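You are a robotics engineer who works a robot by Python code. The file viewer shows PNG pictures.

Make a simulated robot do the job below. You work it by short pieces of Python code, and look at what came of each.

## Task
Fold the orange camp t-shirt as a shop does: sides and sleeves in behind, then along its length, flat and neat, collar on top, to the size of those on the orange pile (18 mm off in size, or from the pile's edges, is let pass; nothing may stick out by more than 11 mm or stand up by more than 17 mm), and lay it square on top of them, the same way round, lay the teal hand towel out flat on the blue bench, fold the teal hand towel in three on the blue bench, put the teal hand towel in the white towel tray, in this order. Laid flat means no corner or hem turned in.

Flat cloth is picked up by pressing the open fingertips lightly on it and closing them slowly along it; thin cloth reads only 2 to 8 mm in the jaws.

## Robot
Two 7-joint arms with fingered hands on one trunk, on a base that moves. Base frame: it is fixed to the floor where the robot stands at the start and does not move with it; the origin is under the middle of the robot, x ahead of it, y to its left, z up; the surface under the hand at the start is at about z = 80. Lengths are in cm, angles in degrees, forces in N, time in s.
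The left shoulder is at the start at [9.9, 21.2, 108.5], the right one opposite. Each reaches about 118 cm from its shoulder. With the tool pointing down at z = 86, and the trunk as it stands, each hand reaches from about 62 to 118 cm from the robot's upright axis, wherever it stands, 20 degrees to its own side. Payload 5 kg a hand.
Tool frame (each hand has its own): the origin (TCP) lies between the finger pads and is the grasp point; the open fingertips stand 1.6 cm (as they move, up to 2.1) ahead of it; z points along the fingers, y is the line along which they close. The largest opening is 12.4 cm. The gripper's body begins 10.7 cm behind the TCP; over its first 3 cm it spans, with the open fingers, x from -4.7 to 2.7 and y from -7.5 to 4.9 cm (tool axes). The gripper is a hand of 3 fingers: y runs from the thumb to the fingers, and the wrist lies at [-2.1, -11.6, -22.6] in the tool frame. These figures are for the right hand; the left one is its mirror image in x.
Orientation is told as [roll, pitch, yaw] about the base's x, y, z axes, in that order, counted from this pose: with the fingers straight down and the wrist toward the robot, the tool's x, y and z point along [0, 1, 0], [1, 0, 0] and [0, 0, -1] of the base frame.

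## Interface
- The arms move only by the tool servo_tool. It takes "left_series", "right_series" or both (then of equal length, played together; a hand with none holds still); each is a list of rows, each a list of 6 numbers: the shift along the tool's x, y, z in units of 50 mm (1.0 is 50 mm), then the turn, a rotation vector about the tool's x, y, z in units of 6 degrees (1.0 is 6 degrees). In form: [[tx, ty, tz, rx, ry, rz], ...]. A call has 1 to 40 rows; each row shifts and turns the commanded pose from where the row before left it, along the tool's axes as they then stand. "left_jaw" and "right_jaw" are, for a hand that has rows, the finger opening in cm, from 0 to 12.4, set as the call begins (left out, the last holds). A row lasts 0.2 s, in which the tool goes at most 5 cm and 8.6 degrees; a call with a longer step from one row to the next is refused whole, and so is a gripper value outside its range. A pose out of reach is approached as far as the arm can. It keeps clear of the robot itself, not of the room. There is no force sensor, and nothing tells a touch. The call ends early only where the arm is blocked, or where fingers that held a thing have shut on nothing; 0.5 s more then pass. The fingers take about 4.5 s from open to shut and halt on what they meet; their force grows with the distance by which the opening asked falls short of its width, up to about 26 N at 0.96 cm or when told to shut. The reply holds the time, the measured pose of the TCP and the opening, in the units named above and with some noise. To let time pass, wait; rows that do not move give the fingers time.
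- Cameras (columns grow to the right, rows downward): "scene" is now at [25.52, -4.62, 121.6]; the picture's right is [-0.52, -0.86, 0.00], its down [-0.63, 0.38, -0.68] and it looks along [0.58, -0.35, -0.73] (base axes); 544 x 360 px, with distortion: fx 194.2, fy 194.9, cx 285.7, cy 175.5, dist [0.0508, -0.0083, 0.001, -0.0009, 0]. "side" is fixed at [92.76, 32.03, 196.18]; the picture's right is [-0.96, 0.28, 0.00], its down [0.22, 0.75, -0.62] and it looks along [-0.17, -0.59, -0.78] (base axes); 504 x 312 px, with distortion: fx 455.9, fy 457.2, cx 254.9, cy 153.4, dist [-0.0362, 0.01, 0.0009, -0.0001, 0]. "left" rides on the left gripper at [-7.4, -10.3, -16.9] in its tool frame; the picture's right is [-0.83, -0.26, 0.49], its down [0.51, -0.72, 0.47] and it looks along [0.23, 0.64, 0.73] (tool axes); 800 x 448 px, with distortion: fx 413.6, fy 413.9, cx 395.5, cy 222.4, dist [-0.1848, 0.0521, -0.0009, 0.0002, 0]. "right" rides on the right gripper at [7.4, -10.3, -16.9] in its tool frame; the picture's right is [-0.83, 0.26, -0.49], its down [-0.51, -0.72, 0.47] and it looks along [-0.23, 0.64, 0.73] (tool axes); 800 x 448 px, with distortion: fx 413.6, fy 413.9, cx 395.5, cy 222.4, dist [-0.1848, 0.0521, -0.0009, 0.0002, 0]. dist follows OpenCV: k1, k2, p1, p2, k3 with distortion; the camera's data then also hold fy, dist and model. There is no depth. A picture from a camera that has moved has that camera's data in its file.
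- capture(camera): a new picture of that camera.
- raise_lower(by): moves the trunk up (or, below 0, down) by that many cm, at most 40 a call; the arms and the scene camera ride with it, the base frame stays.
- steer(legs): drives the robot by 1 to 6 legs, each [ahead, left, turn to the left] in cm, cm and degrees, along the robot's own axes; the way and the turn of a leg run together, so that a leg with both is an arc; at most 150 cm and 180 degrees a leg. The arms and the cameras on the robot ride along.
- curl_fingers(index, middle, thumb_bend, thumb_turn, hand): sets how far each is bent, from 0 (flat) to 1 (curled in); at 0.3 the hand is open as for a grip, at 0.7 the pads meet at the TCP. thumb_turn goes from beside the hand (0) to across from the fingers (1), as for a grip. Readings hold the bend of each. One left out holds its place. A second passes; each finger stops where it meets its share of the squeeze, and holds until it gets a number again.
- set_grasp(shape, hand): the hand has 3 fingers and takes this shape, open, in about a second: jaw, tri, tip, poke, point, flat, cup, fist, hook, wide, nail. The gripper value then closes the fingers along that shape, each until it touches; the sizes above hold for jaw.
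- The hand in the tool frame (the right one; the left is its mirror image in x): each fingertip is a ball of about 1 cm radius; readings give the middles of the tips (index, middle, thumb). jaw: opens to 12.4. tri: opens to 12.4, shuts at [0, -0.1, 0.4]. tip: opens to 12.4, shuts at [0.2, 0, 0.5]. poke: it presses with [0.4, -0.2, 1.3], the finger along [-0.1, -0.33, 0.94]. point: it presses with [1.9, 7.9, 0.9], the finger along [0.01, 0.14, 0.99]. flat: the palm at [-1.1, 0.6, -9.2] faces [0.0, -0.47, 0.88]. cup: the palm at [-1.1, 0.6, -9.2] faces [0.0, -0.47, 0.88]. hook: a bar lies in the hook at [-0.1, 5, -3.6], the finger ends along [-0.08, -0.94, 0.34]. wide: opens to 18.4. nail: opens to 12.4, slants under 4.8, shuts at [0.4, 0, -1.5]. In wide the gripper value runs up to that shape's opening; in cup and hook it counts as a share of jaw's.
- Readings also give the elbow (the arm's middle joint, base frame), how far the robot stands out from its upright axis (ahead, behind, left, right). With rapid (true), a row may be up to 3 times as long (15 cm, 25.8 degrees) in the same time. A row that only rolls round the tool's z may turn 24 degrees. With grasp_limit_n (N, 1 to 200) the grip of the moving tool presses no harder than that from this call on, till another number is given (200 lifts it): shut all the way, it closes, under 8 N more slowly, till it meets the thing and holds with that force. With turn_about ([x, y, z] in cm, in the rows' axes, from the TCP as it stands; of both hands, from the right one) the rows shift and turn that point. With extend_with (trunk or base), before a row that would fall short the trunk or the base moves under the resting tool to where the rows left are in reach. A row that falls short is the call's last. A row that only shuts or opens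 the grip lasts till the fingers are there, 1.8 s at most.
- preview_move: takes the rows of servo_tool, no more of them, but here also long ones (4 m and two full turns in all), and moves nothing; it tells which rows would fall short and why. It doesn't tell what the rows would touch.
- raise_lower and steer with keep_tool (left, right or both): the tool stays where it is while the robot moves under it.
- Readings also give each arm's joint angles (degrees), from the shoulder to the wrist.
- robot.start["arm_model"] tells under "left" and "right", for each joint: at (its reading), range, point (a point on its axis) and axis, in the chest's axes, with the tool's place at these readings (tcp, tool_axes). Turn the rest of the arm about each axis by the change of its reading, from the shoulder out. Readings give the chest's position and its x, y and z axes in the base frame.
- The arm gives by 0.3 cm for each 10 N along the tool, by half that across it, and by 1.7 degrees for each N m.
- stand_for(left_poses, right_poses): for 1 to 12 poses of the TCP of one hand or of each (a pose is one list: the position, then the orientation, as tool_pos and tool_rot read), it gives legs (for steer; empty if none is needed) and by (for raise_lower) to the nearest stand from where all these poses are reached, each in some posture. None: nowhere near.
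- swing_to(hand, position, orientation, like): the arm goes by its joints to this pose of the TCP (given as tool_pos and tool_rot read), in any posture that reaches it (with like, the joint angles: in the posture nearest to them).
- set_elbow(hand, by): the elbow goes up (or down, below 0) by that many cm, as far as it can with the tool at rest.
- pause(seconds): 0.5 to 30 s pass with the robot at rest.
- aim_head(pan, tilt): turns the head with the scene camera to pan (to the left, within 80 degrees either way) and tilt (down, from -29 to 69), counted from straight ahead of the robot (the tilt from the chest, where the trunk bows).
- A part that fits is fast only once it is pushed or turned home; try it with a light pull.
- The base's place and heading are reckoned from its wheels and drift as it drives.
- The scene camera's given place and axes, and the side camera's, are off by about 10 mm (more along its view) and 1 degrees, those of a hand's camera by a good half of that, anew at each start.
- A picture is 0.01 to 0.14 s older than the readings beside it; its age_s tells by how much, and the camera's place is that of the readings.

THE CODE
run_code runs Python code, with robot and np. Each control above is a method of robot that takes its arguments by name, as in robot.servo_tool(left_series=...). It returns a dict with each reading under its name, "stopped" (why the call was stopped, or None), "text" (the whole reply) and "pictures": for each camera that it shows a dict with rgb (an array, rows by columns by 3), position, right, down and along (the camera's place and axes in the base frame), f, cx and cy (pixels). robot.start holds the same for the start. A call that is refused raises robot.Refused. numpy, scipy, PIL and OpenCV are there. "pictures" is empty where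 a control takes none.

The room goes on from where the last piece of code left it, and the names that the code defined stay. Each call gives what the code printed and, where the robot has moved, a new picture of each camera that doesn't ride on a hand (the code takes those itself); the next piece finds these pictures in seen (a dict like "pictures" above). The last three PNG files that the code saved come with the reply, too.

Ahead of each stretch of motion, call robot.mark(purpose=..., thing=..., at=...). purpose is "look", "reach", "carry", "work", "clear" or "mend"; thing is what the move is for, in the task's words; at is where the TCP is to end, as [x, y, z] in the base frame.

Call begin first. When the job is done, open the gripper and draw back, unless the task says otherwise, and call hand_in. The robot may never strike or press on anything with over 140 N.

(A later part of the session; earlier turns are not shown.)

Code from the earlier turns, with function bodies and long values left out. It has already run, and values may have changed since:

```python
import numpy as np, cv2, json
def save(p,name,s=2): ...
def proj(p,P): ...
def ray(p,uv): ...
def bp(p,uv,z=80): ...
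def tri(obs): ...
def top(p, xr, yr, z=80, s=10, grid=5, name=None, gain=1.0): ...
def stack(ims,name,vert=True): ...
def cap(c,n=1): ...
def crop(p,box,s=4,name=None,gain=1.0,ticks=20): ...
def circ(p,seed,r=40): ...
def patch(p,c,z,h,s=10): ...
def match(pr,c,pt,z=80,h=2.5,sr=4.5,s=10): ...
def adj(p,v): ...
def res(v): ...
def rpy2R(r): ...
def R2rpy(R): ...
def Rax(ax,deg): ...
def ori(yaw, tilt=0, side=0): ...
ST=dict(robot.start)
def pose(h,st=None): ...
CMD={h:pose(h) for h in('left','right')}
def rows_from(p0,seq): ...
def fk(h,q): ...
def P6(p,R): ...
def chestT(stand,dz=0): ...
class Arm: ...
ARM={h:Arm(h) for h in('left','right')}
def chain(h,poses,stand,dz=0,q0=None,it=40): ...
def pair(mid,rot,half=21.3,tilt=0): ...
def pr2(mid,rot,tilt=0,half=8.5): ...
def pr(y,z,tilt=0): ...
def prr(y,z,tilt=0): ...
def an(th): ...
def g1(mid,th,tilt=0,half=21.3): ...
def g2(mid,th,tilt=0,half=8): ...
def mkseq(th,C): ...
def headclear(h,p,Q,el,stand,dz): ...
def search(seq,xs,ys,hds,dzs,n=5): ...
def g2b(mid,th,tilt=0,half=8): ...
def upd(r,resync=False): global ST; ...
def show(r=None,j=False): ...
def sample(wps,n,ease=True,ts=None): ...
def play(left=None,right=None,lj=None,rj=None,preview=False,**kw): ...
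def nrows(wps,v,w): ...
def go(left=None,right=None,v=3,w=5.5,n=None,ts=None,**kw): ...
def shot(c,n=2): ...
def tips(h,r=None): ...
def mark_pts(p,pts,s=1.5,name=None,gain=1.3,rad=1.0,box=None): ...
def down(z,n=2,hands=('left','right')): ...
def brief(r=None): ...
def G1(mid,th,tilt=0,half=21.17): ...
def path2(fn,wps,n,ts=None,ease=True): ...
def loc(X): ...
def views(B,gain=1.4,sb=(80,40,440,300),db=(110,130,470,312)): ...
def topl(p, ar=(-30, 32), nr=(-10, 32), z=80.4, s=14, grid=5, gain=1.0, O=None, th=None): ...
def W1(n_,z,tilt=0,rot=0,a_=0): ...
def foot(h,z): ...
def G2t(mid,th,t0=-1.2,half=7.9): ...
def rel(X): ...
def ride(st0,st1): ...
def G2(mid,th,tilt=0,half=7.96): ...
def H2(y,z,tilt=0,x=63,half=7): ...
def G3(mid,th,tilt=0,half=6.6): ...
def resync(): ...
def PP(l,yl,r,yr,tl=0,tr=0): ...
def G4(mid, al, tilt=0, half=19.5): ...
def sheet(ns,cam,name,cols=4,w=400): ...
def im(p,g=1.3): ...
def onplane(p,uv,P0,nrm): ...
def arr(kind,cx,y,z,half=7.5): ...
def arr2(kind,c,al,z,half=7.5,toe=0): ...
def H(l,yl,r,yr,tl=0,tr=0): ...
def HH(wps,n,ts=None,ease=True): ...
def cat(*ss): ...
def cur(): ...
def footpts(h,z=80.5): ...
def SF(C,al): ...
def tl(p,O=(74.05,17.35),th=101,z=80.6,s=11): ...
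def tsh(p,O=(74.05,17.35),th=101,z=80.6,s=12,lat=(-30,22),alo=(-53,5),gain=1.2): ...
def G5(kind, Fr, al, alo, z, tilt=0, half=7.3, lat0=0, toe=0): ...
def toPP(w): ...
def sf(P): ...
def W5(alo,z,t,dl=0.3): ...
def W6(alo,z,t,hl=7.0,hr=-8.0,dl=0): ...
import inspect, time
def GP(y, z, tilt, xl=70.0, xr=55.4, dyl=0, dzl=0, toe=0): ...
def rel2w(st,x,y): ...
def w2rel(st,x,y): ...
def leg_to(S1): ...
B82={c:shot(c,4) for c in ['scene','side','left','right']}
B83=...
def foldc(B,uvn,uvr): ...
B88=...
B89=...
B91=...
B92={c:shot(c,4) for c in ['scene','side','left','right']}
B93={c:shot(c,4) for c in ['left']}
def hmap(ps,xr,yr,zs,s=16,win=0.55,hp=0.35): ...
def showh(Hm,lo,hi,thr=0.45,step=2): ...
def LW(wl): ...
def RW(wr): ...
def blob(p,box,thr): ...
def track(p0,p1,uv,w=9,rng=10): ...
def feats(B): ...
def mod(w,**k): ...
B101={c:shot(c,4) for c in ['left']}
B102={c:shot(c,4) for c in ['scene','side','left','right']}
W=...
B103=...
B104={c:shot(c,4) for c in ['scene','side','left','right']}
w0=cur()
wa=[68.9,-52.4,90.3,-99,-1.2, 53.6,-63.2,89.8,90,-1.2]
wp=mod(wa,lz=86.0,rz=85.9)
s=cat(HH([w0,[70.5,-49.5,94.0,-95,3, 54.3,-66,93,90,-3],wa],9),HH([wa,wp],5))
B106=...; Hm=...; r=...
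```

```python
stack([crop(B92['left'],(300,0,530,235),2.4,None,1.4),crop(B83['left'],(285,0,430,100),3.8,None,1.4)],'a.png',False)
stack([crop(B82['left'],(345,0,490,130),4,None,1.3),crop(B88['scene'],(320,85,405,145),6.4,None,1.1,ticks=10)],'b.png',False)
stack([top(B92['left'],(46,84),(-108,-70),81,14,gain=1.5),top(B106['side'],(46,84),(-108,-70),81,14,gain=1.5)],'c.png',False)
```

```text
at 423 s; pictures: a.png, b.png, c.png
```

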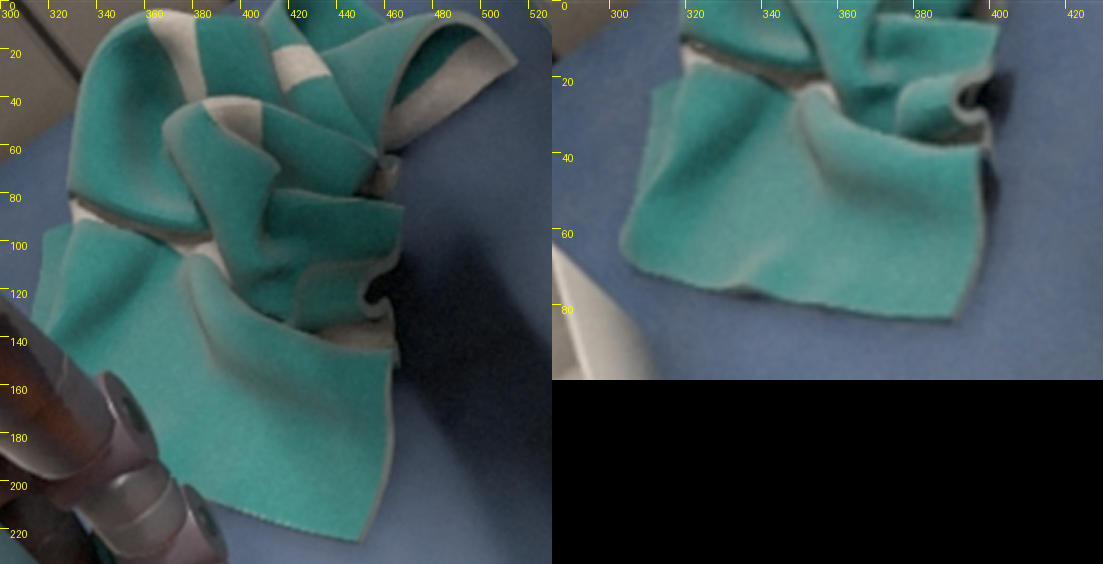

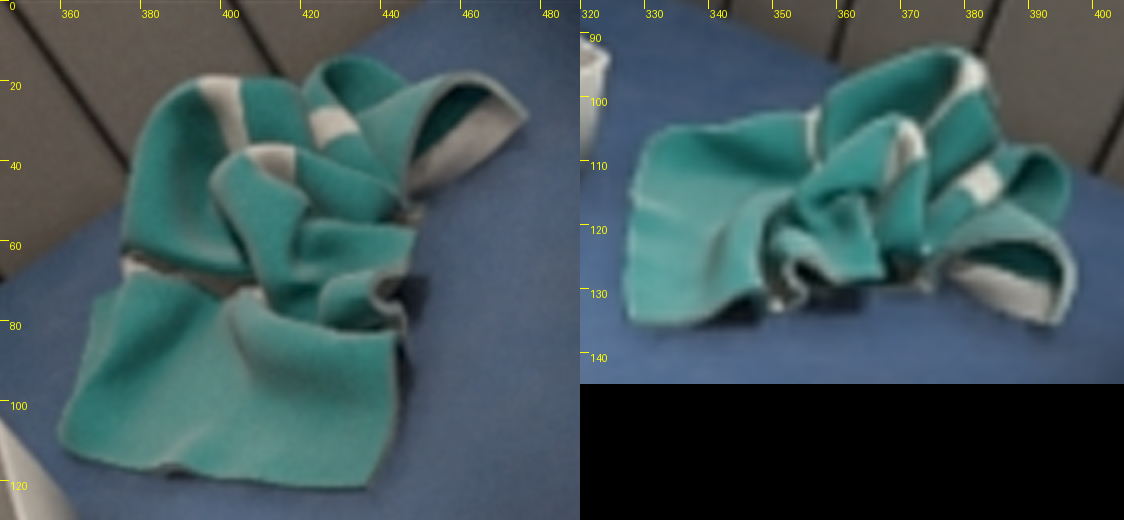

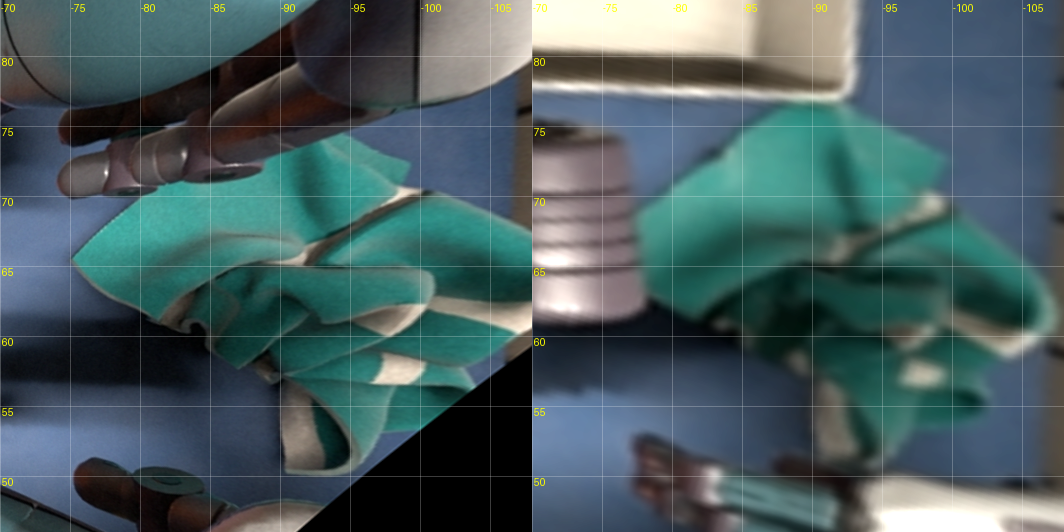

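```python
S=shot('side',12)
ims=[crop(S,(195,45,275,115),7,None,1.3,ticks=10),crop(B88['left'],(268,0,348,70),7,None,1.4,ticks=10)]
stack(ims,'a.png',False)
ims=[crop(B89['left'],(180,0,300,60),4.5,None,1.5,ticks=10),crop(B91['left'],(225,0,345,100),4.5,None,1.5,ticks=10)]
stack(ims,'b.png',False)
ims=[crop(B92['left'],(305,60,385,150),6.5,None,1.6,ticks=10),crop(B93['left'],(325,20,405,130),6.5,None,1.6,ticks=10)]
stack(ims,'c.png',False)
print('B',tri([(S,(209.5,70.5)),(B92['left'],(318,96)),(B82['left'],(368,74))]))
print('A',tri([(B92['left'],(450,225)),(B82['left'],(437,122)),(B88['scene'],(327.5,135.5))]))
print('fold',tri([(S,(204,87)),(B93['left'],(338,107)),(B82['left'],(360,110))]))
```

```text
B (array([  72.61352404, -100.53911819,   80.15524709]), [0.21, 0.04, 0.21])
A (array([ 65.61496746, -75.33870325,  80.2404338 ]), [0.15, 0.11, 0.12])
fold (array([ 76.94242913, -91.58828559,  80.18474379]), [0.33, 0.12, 0.23])
at 423 s; pictures: a.png, b.png, c.png
```

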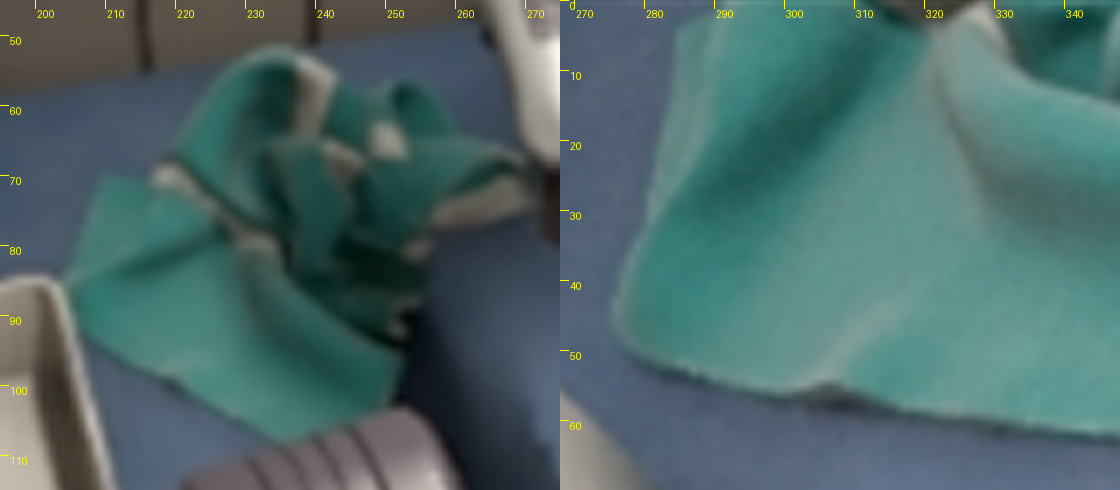

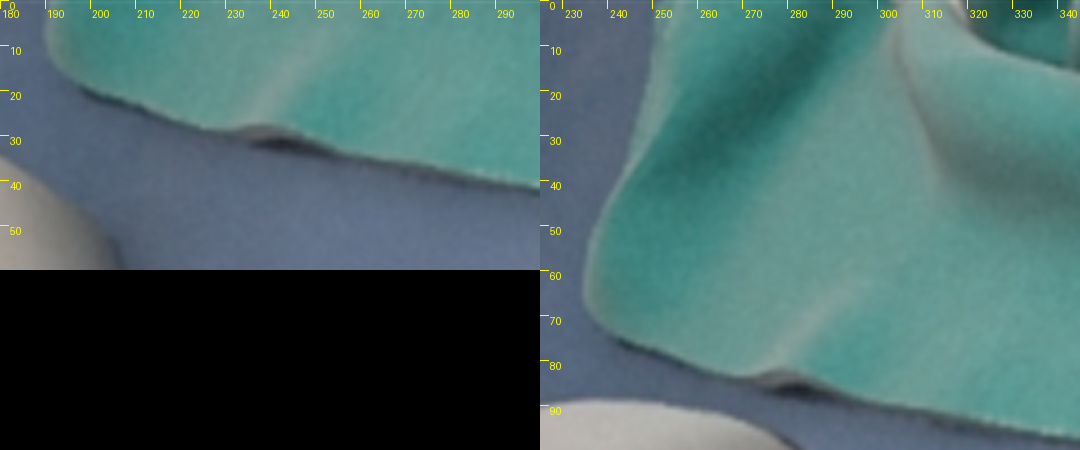

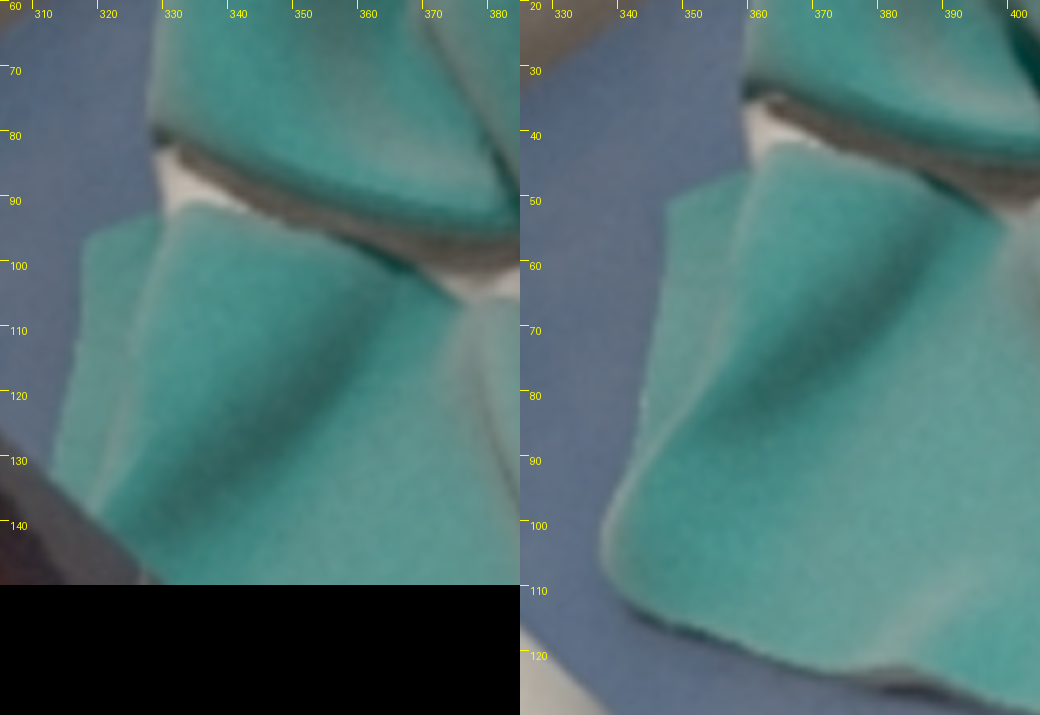

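```python
print({k:robot.start[k] for k in ['left_tool_pos','left_tool_rot','left_elbow','right_tool_pos','right_tool_rot','right_elbow','right_joint angles','left_joint angles','stands out']})
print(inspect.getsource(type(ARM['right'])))
print(ARM['right'].rg.T, ARM['left'].rg.T)
stack([top(S,(30,110),(-115,-40),80.1,7,gain=1.4),top(B106['scene'],(30,110),(-115,-40),80.1,7,gain=1.4)],'a.png',False)
im(S,1.6).resize((1008,624)).save('b.png')
```

```text
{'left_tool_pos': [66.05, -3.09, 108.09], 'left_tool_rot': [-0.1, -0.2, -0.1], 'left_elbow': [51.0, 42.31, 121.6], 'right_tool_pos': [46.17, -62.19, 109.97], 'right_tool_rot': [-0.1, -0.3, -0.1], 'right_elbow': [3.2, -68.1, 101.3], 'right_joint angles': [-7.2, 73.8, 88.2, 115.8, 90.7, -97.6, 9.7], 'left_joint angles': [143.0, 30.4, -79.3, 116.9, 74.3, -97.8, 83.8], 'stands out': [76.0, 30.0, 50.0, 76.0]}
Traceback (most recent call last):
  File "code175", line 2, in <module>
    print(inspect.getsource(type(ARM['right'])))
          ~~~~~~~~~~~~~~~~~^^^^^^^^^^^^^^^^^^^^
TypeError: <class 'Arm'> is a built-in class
at 423 s; pictures: none, as the robot has not moved
```

```python
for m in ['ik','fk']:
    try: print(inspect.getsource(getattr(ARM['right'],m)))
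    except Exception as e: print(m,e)
print(ARM['right'].rg.T, ARM['left'].rg.T); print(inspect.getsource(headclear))
stack([top(S,(30,110),(-115,-40),80.1,7,gain=1.4),top(B106['scene'],(30,110),(-115,-40),80.1,7,gain=1.4)],'a.png',False)
im(S,1.6).resize((1008,624)).save('b.png')
show(j=True); print(ST['stands out'])
```

```text
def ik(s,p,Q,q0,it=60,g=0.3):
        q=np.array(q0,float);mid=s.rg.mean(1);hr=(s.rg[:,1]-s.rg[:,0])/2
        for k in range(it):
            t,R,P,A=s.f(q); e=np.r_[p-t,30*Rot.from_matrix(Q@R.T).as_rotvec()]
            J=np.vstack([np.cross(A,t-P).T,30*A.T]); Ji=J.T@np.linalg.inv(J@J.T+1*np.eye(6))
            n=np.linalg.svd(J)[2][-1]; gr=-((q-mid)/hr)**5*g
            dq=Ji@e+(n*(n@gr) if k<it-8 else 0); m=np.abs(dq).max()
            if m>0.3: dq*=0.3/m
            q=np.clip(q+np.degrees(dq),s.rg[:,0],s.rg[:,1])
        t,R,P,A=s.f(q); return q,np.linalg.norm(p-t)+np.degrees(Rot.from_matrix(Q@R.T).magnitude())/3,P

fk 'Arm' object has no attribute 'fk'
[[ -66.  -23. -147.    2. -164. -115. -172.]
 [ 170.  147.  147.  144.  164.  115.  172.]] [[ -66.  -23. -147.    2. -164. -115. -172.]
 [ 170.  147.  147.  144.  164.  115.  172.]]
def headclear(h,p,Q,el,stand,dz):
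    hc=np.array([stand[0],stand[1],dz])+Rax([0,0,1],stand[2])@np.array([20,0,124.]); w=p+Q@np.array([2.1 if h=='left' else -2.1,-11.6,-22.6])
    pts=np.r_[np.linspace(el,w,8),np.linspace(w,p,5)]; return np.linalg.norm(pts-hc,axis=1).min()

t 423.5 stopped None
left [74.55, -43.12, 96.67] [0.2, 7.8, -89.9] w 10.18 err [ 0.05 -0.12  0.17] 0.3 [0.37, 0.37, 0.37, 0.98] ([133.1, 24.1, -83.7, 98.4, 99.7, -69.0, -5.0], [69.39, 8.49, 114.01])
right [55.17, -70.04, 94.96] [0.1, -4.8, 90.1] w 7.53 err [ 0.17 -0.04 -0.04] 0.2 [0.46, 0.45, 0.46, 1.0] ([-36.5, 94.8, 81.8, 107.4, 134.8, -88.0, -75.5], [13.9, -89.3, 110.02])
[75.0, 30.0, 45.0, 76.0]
at 423 s; pictures: a.png, b.png
```

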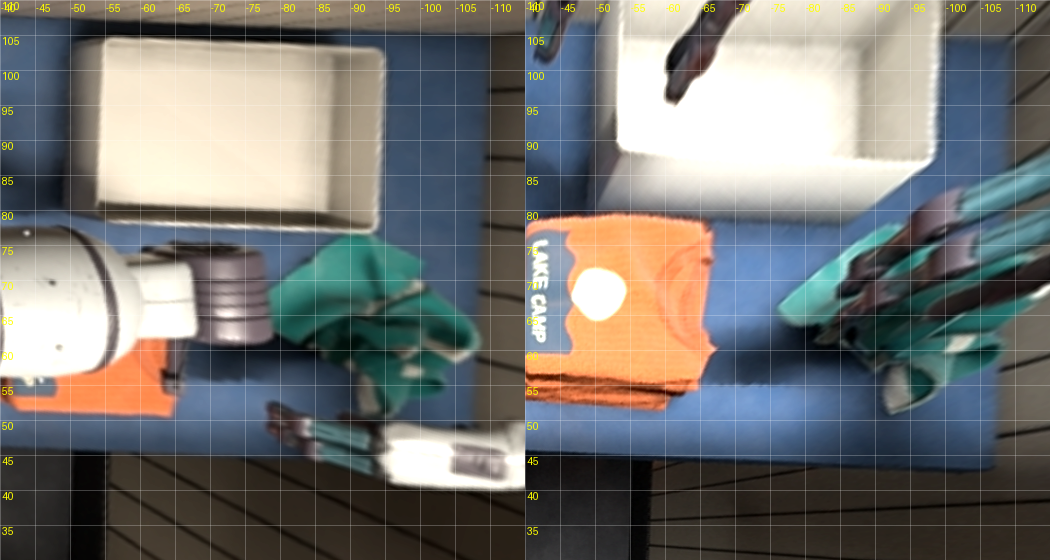

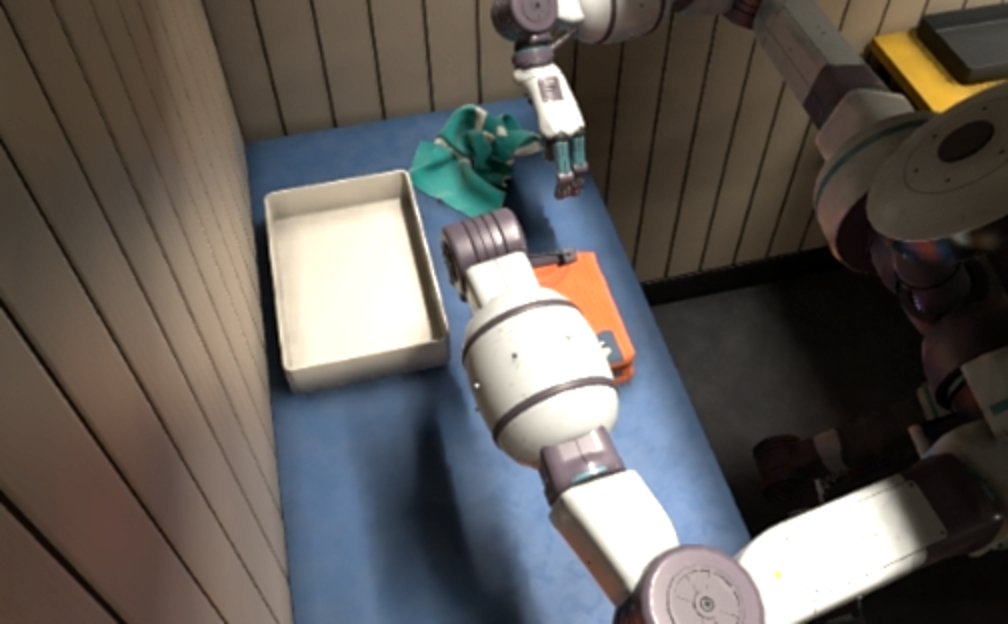

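```python
def wristp(h,p,Q): return p+Q@np.array([2.1 if h=='left' else -2.1,-11.6,-22.6])
def path(h,w0,w1,n=6):
    return [(np.array(w0[:3])+(np.array(w1[:3])-w0[:3])*t,ori(w0[3]+(w1[3]-w0[3])*t,w0[4]+(w1[4]-w0[4])*t)) for t in np.linspace(0,1,n)]
def moveto(w,S0,S1):
    x,y=rel2w(S1,*w2rel(S0,w[0],w[1])); return [x,y,w[2],w[3]+S1[2]-S0[2],w[4]]
S0=ST['robot x, y, heading']; c=cur()
for st in [(9,-19,-10),(9,-19,-25),(9,-25,-20),(9,-25,-30),(9,-30,-25),(9,-30,-35),(9,-35,-40)]:
    out=[]
    for h,w0,w1 in(('left',c[:5],[66,-78,82,st[2]+35,0]),('right',c[5:],[70.5,-98,82,-25,0])):
        o=chain(h,path(h,moveto(w0,S0,st),w1,8),st); out.append((h,o[-1][0],o[-1][1],o[-1][2],o[-1][3],'miny',min(a[3][1] for a in o)))
    print(st); [print('   ',o) for o in out]
print(wristp('right',np.array([70.5,-98,82]),ori(-25)))
```

```text
(9, -19, -10)
    ('left', array([ 125.,  -23.,  -95.,   52.,   59., -105.,  117.]), np.float64(20.8), 0, array([ 61., -29., 107.]), 'miny', np.float64(-29.0))
    ('right', array([ -1., 103.,  22.,  91.,  81., -41.,  32.]), np.float64(0.0), 44, array([ 17., -89., 116.]), 'miny', np.float64(-89.0))
(9, -19, -25)
    ('left', array([129., -11., -99.,  71.,  63., -99., 116.]), np.float64(0.0), 12, array([ 63., -35., 110.]), 'miny', np.float64(-35.0))
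    ('right', array([-28., 124.,  45.,  85.,  87., -36.,  33.]), np.float64(0.0), 23, array([ 18., -88., 119.]), 'miny', np.float64(-89.0))
(9, -25, -20)
    ('left', array([ 131.,  -12., -101.,   77.,   67., -100.,  123.]), np.float64(0.0), 11, array([ 64., -36., 112.]), 'miny', np.float64(-36.0))
    ('right', array([-19., 118.,  37.,  95.,  77., -38.,  46.]), np.float64(0.0), 29, array([ 18., -94., 120.]), 'miny', np.float64(-95.0))
(9, -25, -30)
    ('left', array([ 132.,    3., -101.,   89.,   64.,  -98.,  121.]), np.float64(0.0), 17, array([ 69., -36., 113.]), 'miny', np.float64(-36.0))
    ('right', array([-31., 131.,  52.,  90.,  79., -39.,  44.]), np.float64(0.0), 16, array([ 17., -94., 119.]), 'miny', np.float64(-95.0))
(9, -30, -25)
    ('left', array([ 134.,    1., -103.,   92.,   67.,  -99.,  126.]), np.float64(0.0), 16, array([ 69., -37., 114.]), 'miny', np.float64(-37.0))
    ('right', array([-25., 125.,  45.,  99.,  72., -41.,  54.]), np.float64(0.0), 22, array([ 18., -99., 120.]), 'miny', np.float64(-100.0))
(9, -30, -35)
    ('left', array([ 132.,   16., -102.,  103.,   62.,  -99.,  121.]), np.float64(0.0), 16, array([ 73., -37., 113.]), 'miny', np.float64(-37.0))
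    ('right', array([-36., 137.,  59.,  93.,  73., -43.,  51.]), np.float64(0.0), 10, array([ 17., -98., 118.]), 'miny', np.float64(-99.0))
(9, -35, -40)
    ('left', array([ 131.,   29., -101.,  115.,   59., -100.,  120.]), np.float64(0.0), 15, array([ 77., -37., 112.]), 'miny', np.float64(-43.0))
    ('right', array([-40., 144.,  65.,  95.,  69., -47.,  56.]), np.float64(0.0), 3, array([  17., -102.,  117.]), 'miny', np.float64(-104.0))
[ 59.09933132 -95.00087452 104.6       ]
at 423 s; pictures: none, as the robot has not moved
```

```python
robot.mark(purpose='reach',thing='teal hand towel',at=[71.0,-98.0,82.0])
r=robot.steer(legs=[leg_to((9,-20.5,-25))]); upd(r); resync(); print(ST['robot x, y, heading'],np.round(cur(),1))
w0=cur()
wm=[66.0,-68.0,97.0,-50,3, 54.0,-86.0,98.0,20,-2]
w1=[66.5,-76.5,92.0,0,0, 70.0,-96.5,93.0,-20,0]
s=HH([w0,wm,w1],16)
r=play(**s,preview=True)
print([np.round(wristp('right',*q),0)[1] for q in s['right']])
```

```text
[9.49, -20.71, -24.7] [  66.4  -60.3   96.5 -104.4    8.    40.8  -81.5   95.    75.6   -4.8]
every row is in reach
left fingertips at the last pose, as now bent (base frame): [[72.5, -77.4, 91.6], [72.5, -75.1, 91.6], [60.4, -76.6, 91.7]]
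right fingertips at the last pose, as now bent (base frame): [[74.8, -97.4, 92.4], [74.0, -99.8, 92.4], [65.5, -95.0, 92.5]]
[np.float64(-95.0), np.float64(-95.0), np.float64(-95.0), np.float64(-94.0), np.float64(-94.0), np.float64(-93.0), np.float64(-92.0), np.float64(-92.0), np.float64(-92.0), np.float64(-92.0), np.float64(-92.0), np.float64(-92.0), np.float64(-93.0), np.float64(-93.0), np.float64(-94.0), np.float64(-95.0)]
at 425 s; pictures: scene, side
```

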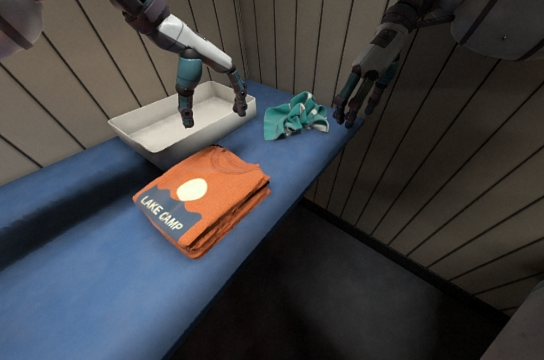

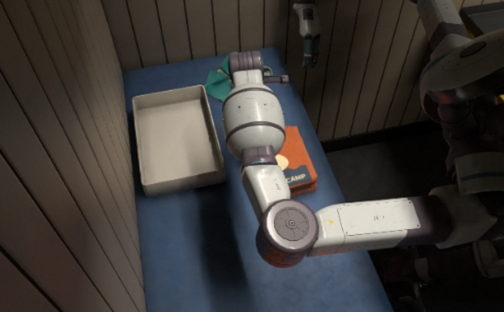

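```python
B107={c:shot(c,3) for c in ['scene']}
print('A',bp(B107['scene'],(265,140),80.3).round(1))
r=play(**s,lj=3.2,rj=3.2); show(j=True)
B108={c:shot(c,4) for c in ['scene','side','left','right']}
stack([im(B108['left'],1.5),im(B108['right'],1.5)],'a.png',True)
stack([top(B108['left'],(52,84),(-110,-70),80.4,13,gain=1.6),top(B108['right'],(52,84),(-110,-70),80.4,13,gain=1.6)],'b.png',False)
top(B107['scene'],(40,100),(-115,-55),80.1,9,name='c.png',gain=1.3)
```

```text
A [[ 65.9 -75.4  80.3]]
Traceback (most recent call last):
  File "code179", line 3, in <module>
    r=play(**s,lj=3.2,rj=3.2); show(j=True)
  File "code11", line 32, in play
    r=robot.servo_tool(**a,**kw); upd(r)
Refused: row 5 steps farther than a row can; nothing moved
at 425 s; pictures: scene, side
```

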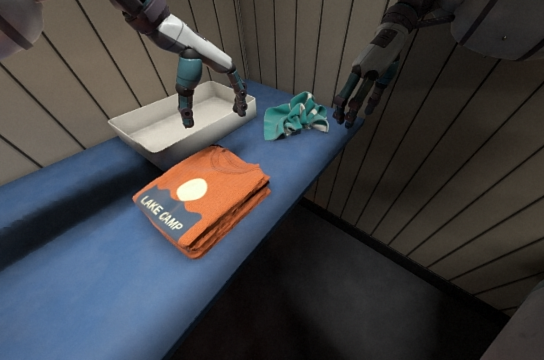

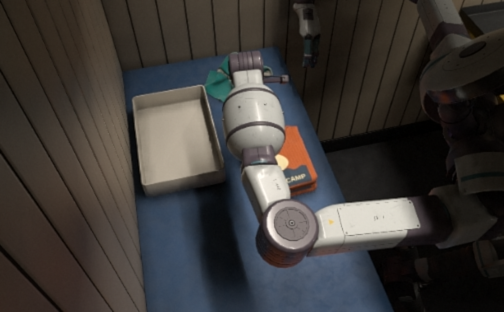

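```python
def okrows(s):
    m=0
    for h in s:
        R=np.array(rows_from(CMD[h],s[h])); m=max(m,(np.linalg.norm(R[:,:3],axis=1)).max(),(np.linalg.norm(R[:,3:],axis=1)*6/8.6).max())
    return m
s=HH([w0,wm,w1],20); print(okrows(s))
r=play(**s,lj=3.2,rj=3.2); show(j=True)
B108={c:shot(c,4) for c in ['scene','side','left','right']}
stack([im(B108['left'],1.5),im(B108['right'],1.5)],'a.png',True)
stack([top(B108['left'],(52,84),(-110,-70),80.4,13,gain=1.6),top(B108['right'],(52,84),(-110,-70),80.4,13,gain=1.6)],'b.png',False)
top(B107['scene'],(40,100),(-115,-55),80.1,9,name='c.png',gain=1.3)
```

```text
0.8143221402020178
t 429.9 stopped None
left [66.59, -76.62, 92.07] [-0.1, 0.1, -0.1] w 3.25 err [ 0.09 -0.12  0.07] 0.2 [0.6, 0.6, 0.59, 1.0] ([137.8, -4.6, -95.8, 80.7, 67.5, -97.3, 108.0], [66.02, -31.59, 117.43])
right [70.02, -96.68, 92.87] [0.1, -0.3, -19.8] w 3.33 err [ 0.02 -0.18 -0.13] 0.4 [0.6, 0.6, 0.59, 1.0] ([-36.9, 117.3, 75.0, 88.3, 83.3, -55.4, 24.2], [14.1, -91.21, 114.71])
at 430 s; pictures: scene, side, a.png, b.png, c.png
```

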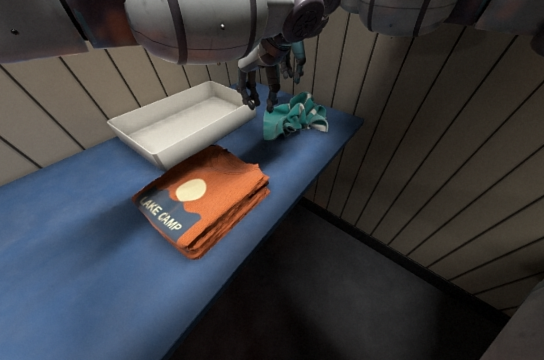

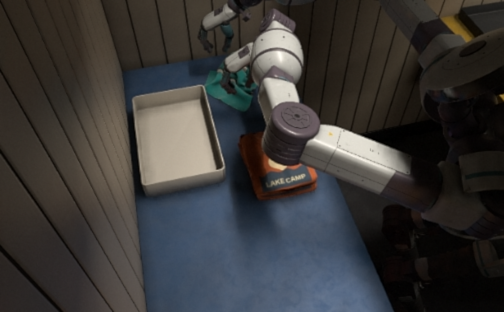

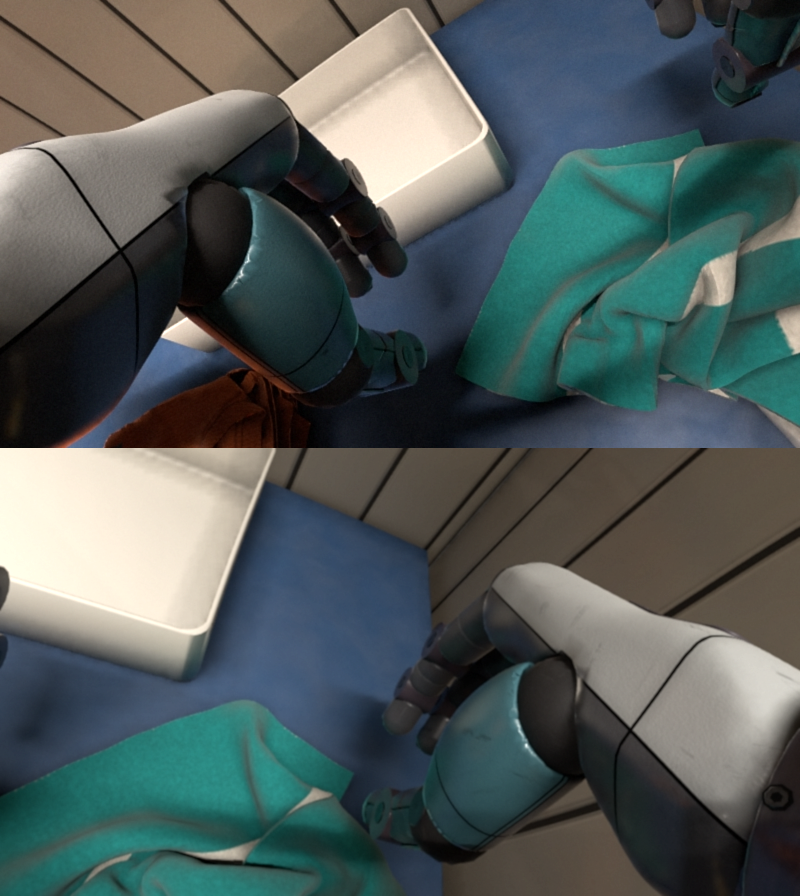

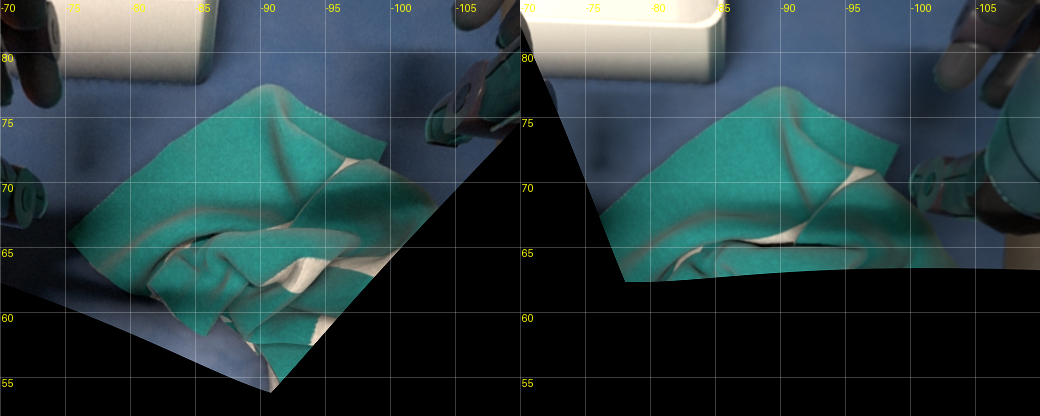

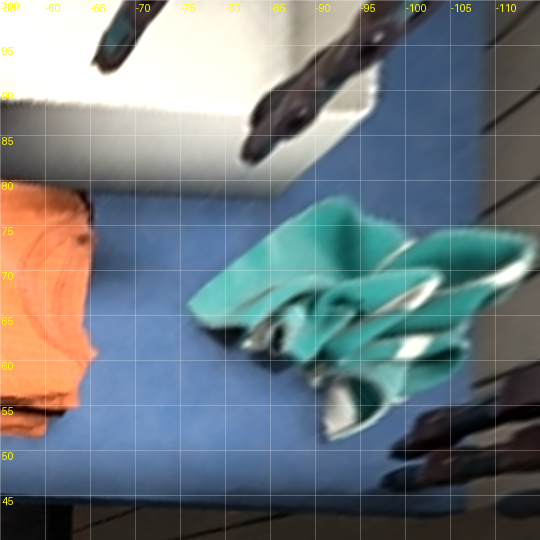

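```python
stack([crop(B108['right'],(200,230,420,448),2.6,None,1.5),crop(B108['left'],(540,100,760,318),2.6,None,1.5)],'a.png',False)
crop(B108['left'],(440,260,640,420),5,'b.png',1.6)
Hm=hmap([B108['left'],B108['right']],(60,80),(-104,-74),np.arange(79.5,88,0.1),win=0.5,hp=0.6)
showh(Hm,80,87,thr=0.5,step=1.5).save('c.png')
```

```text
at 430 s; pictures: a.png, b.png, c.png
```

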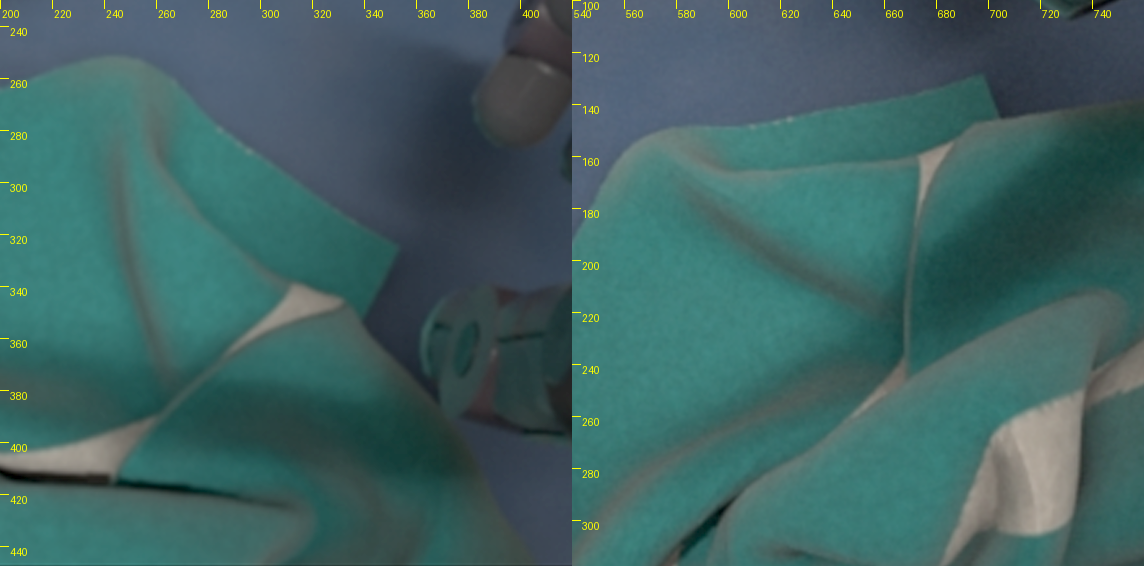

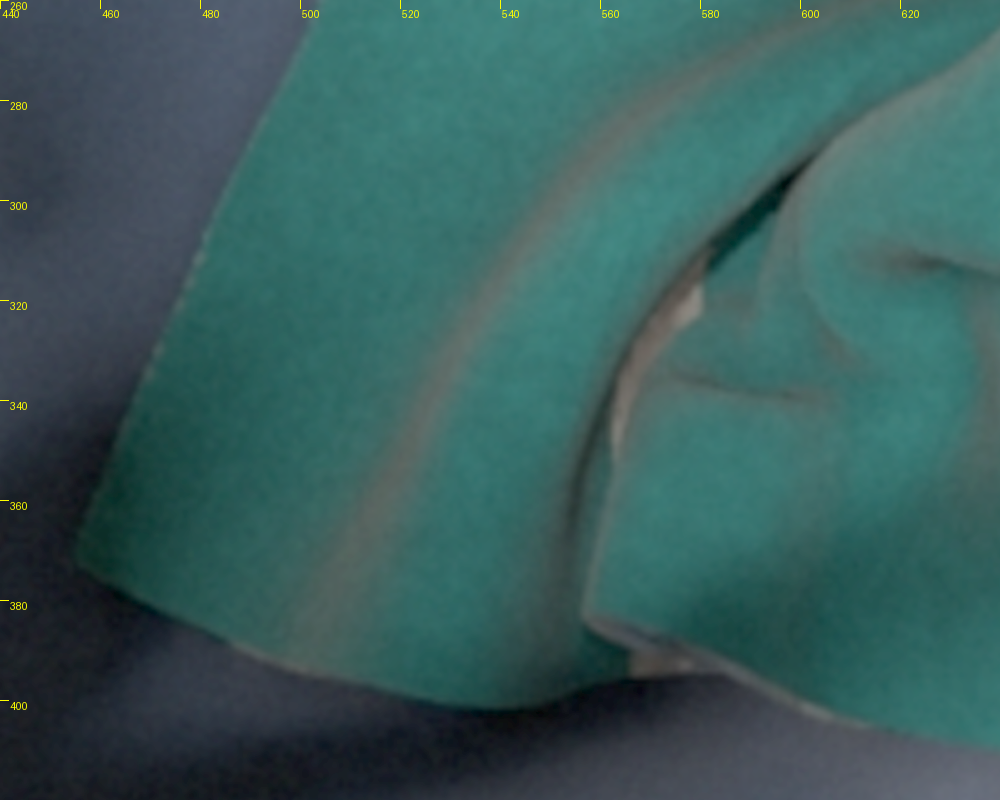

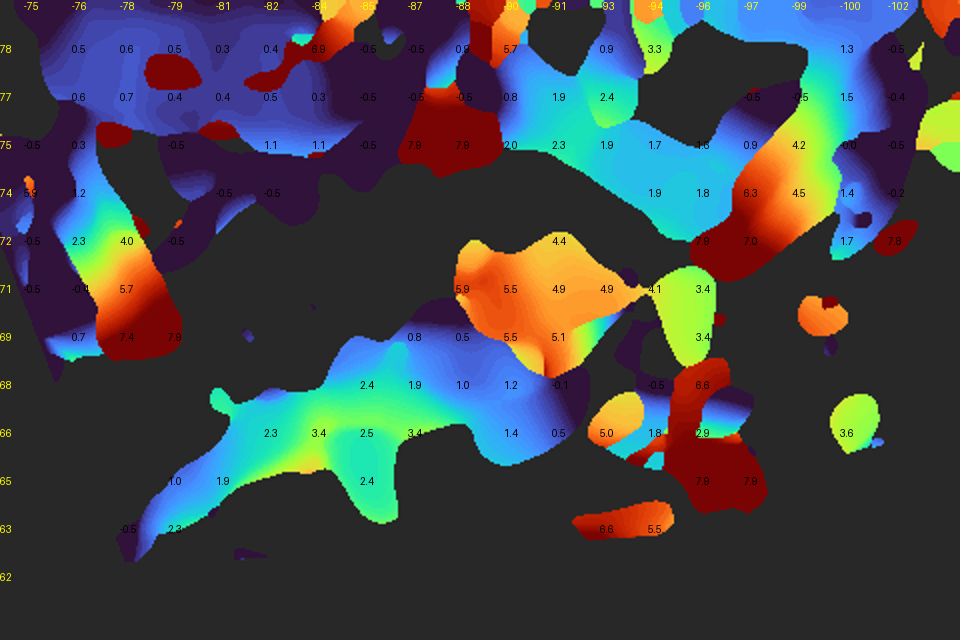

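```python
Lp,Rp=B108['left'],B108['right']
print('B',tri([(Lp,(698,128)),(Rp,(353,324))]))
print('s1',tri([(Lp,(672,160)),(Rp,(312,338))]),'s2',tri([(Lp,(688,153)),(Rp,(333,346))]))
print('right frame: B',bp(Rp,(353,324),80.3).round(1),'short',bp(Rp,(300,290),80.3).round(1),'long',bp(Rp,(339,352),80.3).round(1))
print('left frame: A',bp(Lp,(455,372),80.3).round(1),'short',bp(Lp,(485,303),80.3).round(1),'long',bp(Lp,(490,391),80.3).round(1),bp(Lp,(540,402),82).round(1))
print(tips('left').round(1),tips('right').round(1))
# wall line in right camera
print('wall',bp(Rp,(427,101),80.1).round(1),bp(Rp,(432,175),80.1).round(1),bp(Rp,(443,440),80.1).round(1))
```

```text
B (array([ 72.32532896, -98.71480745,  81.80578815]), [0.28, 0.28])
s1 (array([ 70.19444876, -94.79385801,  83.70636429]), [0.26, 0.26]) s2 (array([ 69.91647682, -96.11603682,  83.73138195]), [0.02, 0.02])
right frame: B [[ 73.  -99.1  80.3]] short [[ 75.1 -94.4  80.3]] long [[ 70.5 -98.   80.3]]
left frame: A [[ 65.9 -75.1  80.3]] short [[ 69.6 -79.2  80.3]] long [[ 63.6 -77.   80.3]] [[ 61.2 -80.   82. ]]
[[ 69.  -77.5  91.6]
 [ 69.2 -75.   91.7]
 [ 63.9 -76.7  91.7]] [[ 72.7 -96.8  92.4]
 [ 72.  -98.9  92.4]
 [ 67.5 -95.7  92.6]]
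wall [[ 105.1 -109.2   80.1]] [[  92.1 -108.7   80.1]] [[  64.  -107.5   80.1]]
at 430 s; pictures: none, as the robot has not moved
```

```python
def dirv(y): return np.array([np.cos(np.radians(y)),np.sin(np.radians(y))])
dl,dr=dirv(3),dirv(-24)
thL=np.array([63.6,-78.9]); Sedge=np.array([73.9,-97.1]); thR=Sedge-4.4*dr
tl=thL+2.7*dl; tr=thR+2.7*dr; tr0=tr+3.0*dr
w0=cur()
wa=list(tl)+[86.5,3,-1.2]+list(tr0)+[86.0,-24,-1.2]
wb=list(tl)+[84.0,3,-1.2]+list(tr0-0.5*dr)+[83.2,-24,-1.2]
wc=list(tl)+[83.0,3,-1.2]+list(tr)+[82.9,-24,-1.2]
wd=list(tl)+[81.75,3,-1.2]+list(tr)+[81.85,-24,-1.2]
s=cat(HH([w0,wa,wb,wc],13,ts=[0,6,9,13]),HH([wc,wd],3))
print(np.round(wd,1)); r=play(**s,preview=True)
if r['text'].startswith('every row'):
    r=play(**s); show(j=True); print(tips('left').round(2),tips('right').round(2))
    B109={c:shot(c,3) for c in ['scene','side','left','right']}
    stack([im(B109['left'],1.7),im(B109['right'],1.7)],'a.png',True)
    crop(B109['scene'],(230,40,360,160),7,'b.png',1.3)
```

```text
[ 66.3 -78.8  81.8   3.   -1.2  72.3 -96.4  81.8 -24.   -1.2]
every row is in reach
left fingertips at the last pose, as now bent (base frame): [[68.9, -79.7, 81.4], [68.9, -77.2, 81.5], [63.7, -79.0, 81.5]]
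right fingertips at the last pose, as now bent (base frame): [[75.1, -96.9, 81.3], [74.2, -99.0, 81.3], [69.9, -95.5, 81.4]]
t 433.4 stopped None
left [66.33, -78.88, 82.03] [0.0, -1.0, 2.7] w 3.29 err [ 0.03 -0.12  0.28] 0.4 [0.6, 0.6, 0.59, 1.0] ([126.3, -8.4, -95.3, 75.5, 55.9, -98.8, 110.1], [64.9, -34.52, 108.08])
right [72.35, -96.61, 82.02] [-0.1, -1.1, -24.1] w 3.33 err [ 0.   -0.2   0.17] 0.2 [0.6, 0.6, 0.59, 1.0] ([-44.0, 120.2, 71.0, 87.0, 74.2, -46.5, 35.5], [17.0, -91.1, 111.8])
[[ 68.83 -79.61  81.6 ]
 [ 68.88 -77.11  81.72]
 [ 63.61 -79.06  81.63]] [[ 75.06 -96.92  81.57]
 [ 74.12 -98.92  81.57]
 [ 69.94 -95.54  81.64]]
at 433 s; pictures: scene, side, a.png, b.png
```

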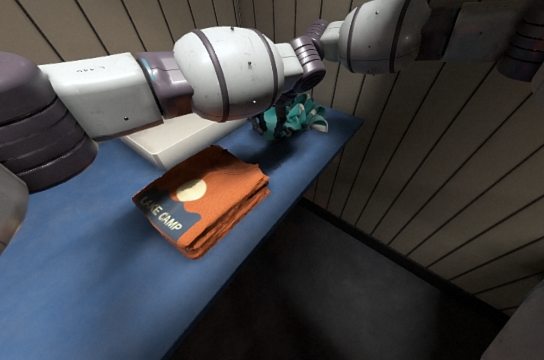

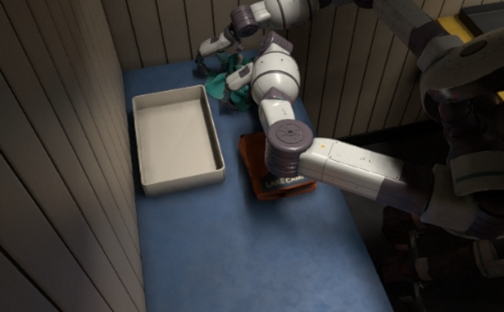

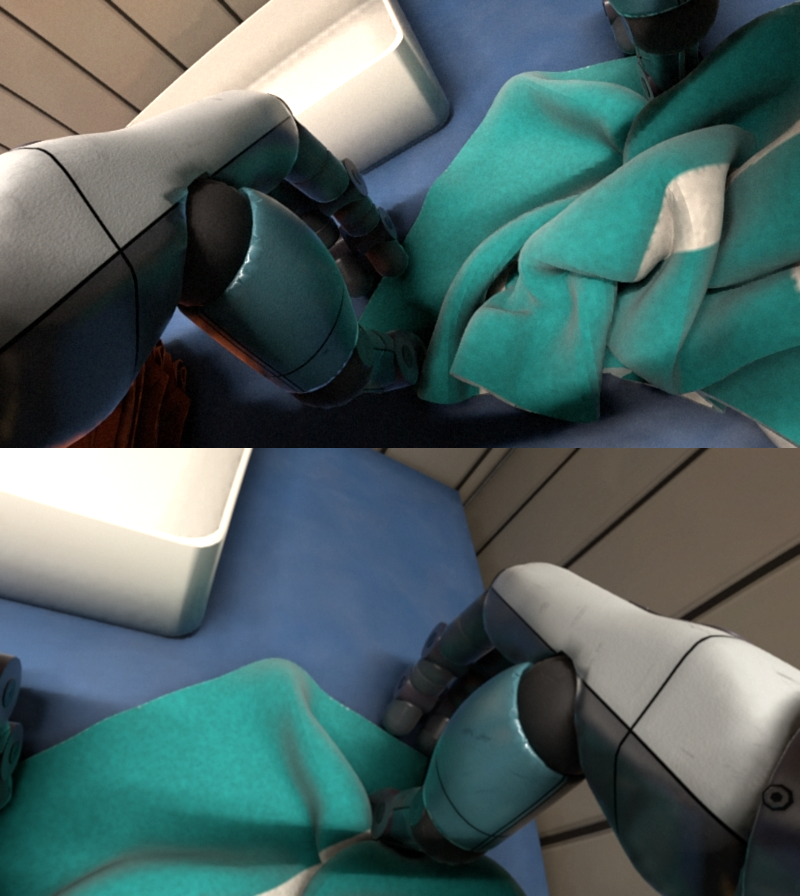

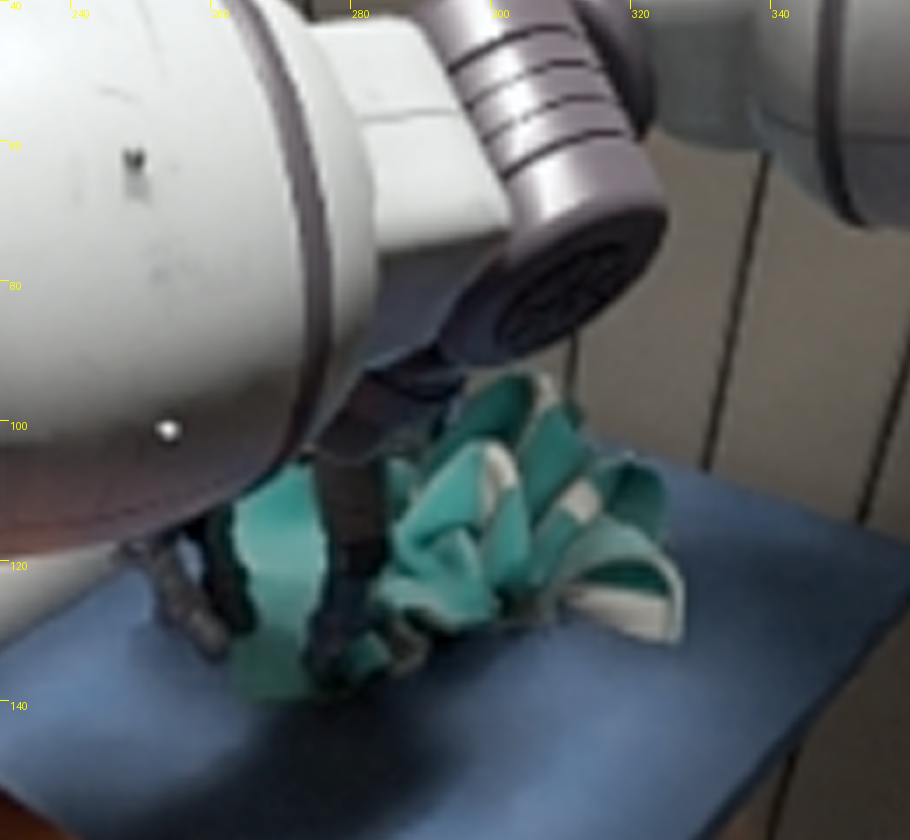

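```python
w0=cur()
w1=list(np.array(w0[:2])-1.6*dl)+[81.85,3,-1.2]+list(np.array(w0[5:7])-1.6*dr)+[81.9,-24,-1.2]
s=cat(HH([w0,w1],7,ease=False),HH([w1,w1],3,ts=[0,1]))
r=play(**s,lj=0,rj=0); show(); print(tips('left').round(2),tips('right').round(2))
w2=mod(w1,lz=88,rz=88,ly=w1[1]+1.5,lx=w1[0]+1.0,rx=w1[5]+0.5,ry=w1[6]+0.5)
robot.mark(purpose='carry',thing='teal hand towel',at=[66.0,-85.0,135.0])
r=play(**HH([w1,w2],5)); show()
B110={c:shot(c,3) for c in ['scene','side','left','right']}
stack([im(B110['left'],1.7),im(B110['right'],1.7)],'a.png',True)
crop(B110['side'],(180,30,300,130),8,'b.png',1.5)
```

```text
t 435.9 stopped None
left [64.66, -78.94, 82.07] [0.1, -1.0, 2.7] w 0.0 err [-0.04 -0.1   0.22] 0.4 [0.7, 0.72, 0.7, 1.0] 
right [70.87, -95.87, 82.01] [0.0, -1.1, -24.1] w 0.0 err [-0.02 -0.11  0.11] 0.1 [0.69, 0.71, 0.69, 1.0] 
[[ 64.93 -80.18  81.59]
 [ 64.51 -77.35  81.72]
 [ 64.18 -79.03  81.81]] [[ 71.86 -95.82  81.54]
 [ 70.7  -97.63  81.44]
 [ 69.6  -95.73  81.66]]
t 438.3 stopped None
left [65.74, -77.46, 88.03] [0.1, -1.0, 2.7] w 0.0 err [ 0.04 -0.12  0.03] 0.4 [0.7, 0.72, 0.7, 1.0] 
right [71.39, -95.38, 87.89] [-0.1, -1.1, -24.1] w 0.0 err [ 0.   -0.12 -0.11] 0.2 [0.69, 0.71, 0.69, 1.0]
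at 438 s; pictures: scene, side, a.png, b.png
```

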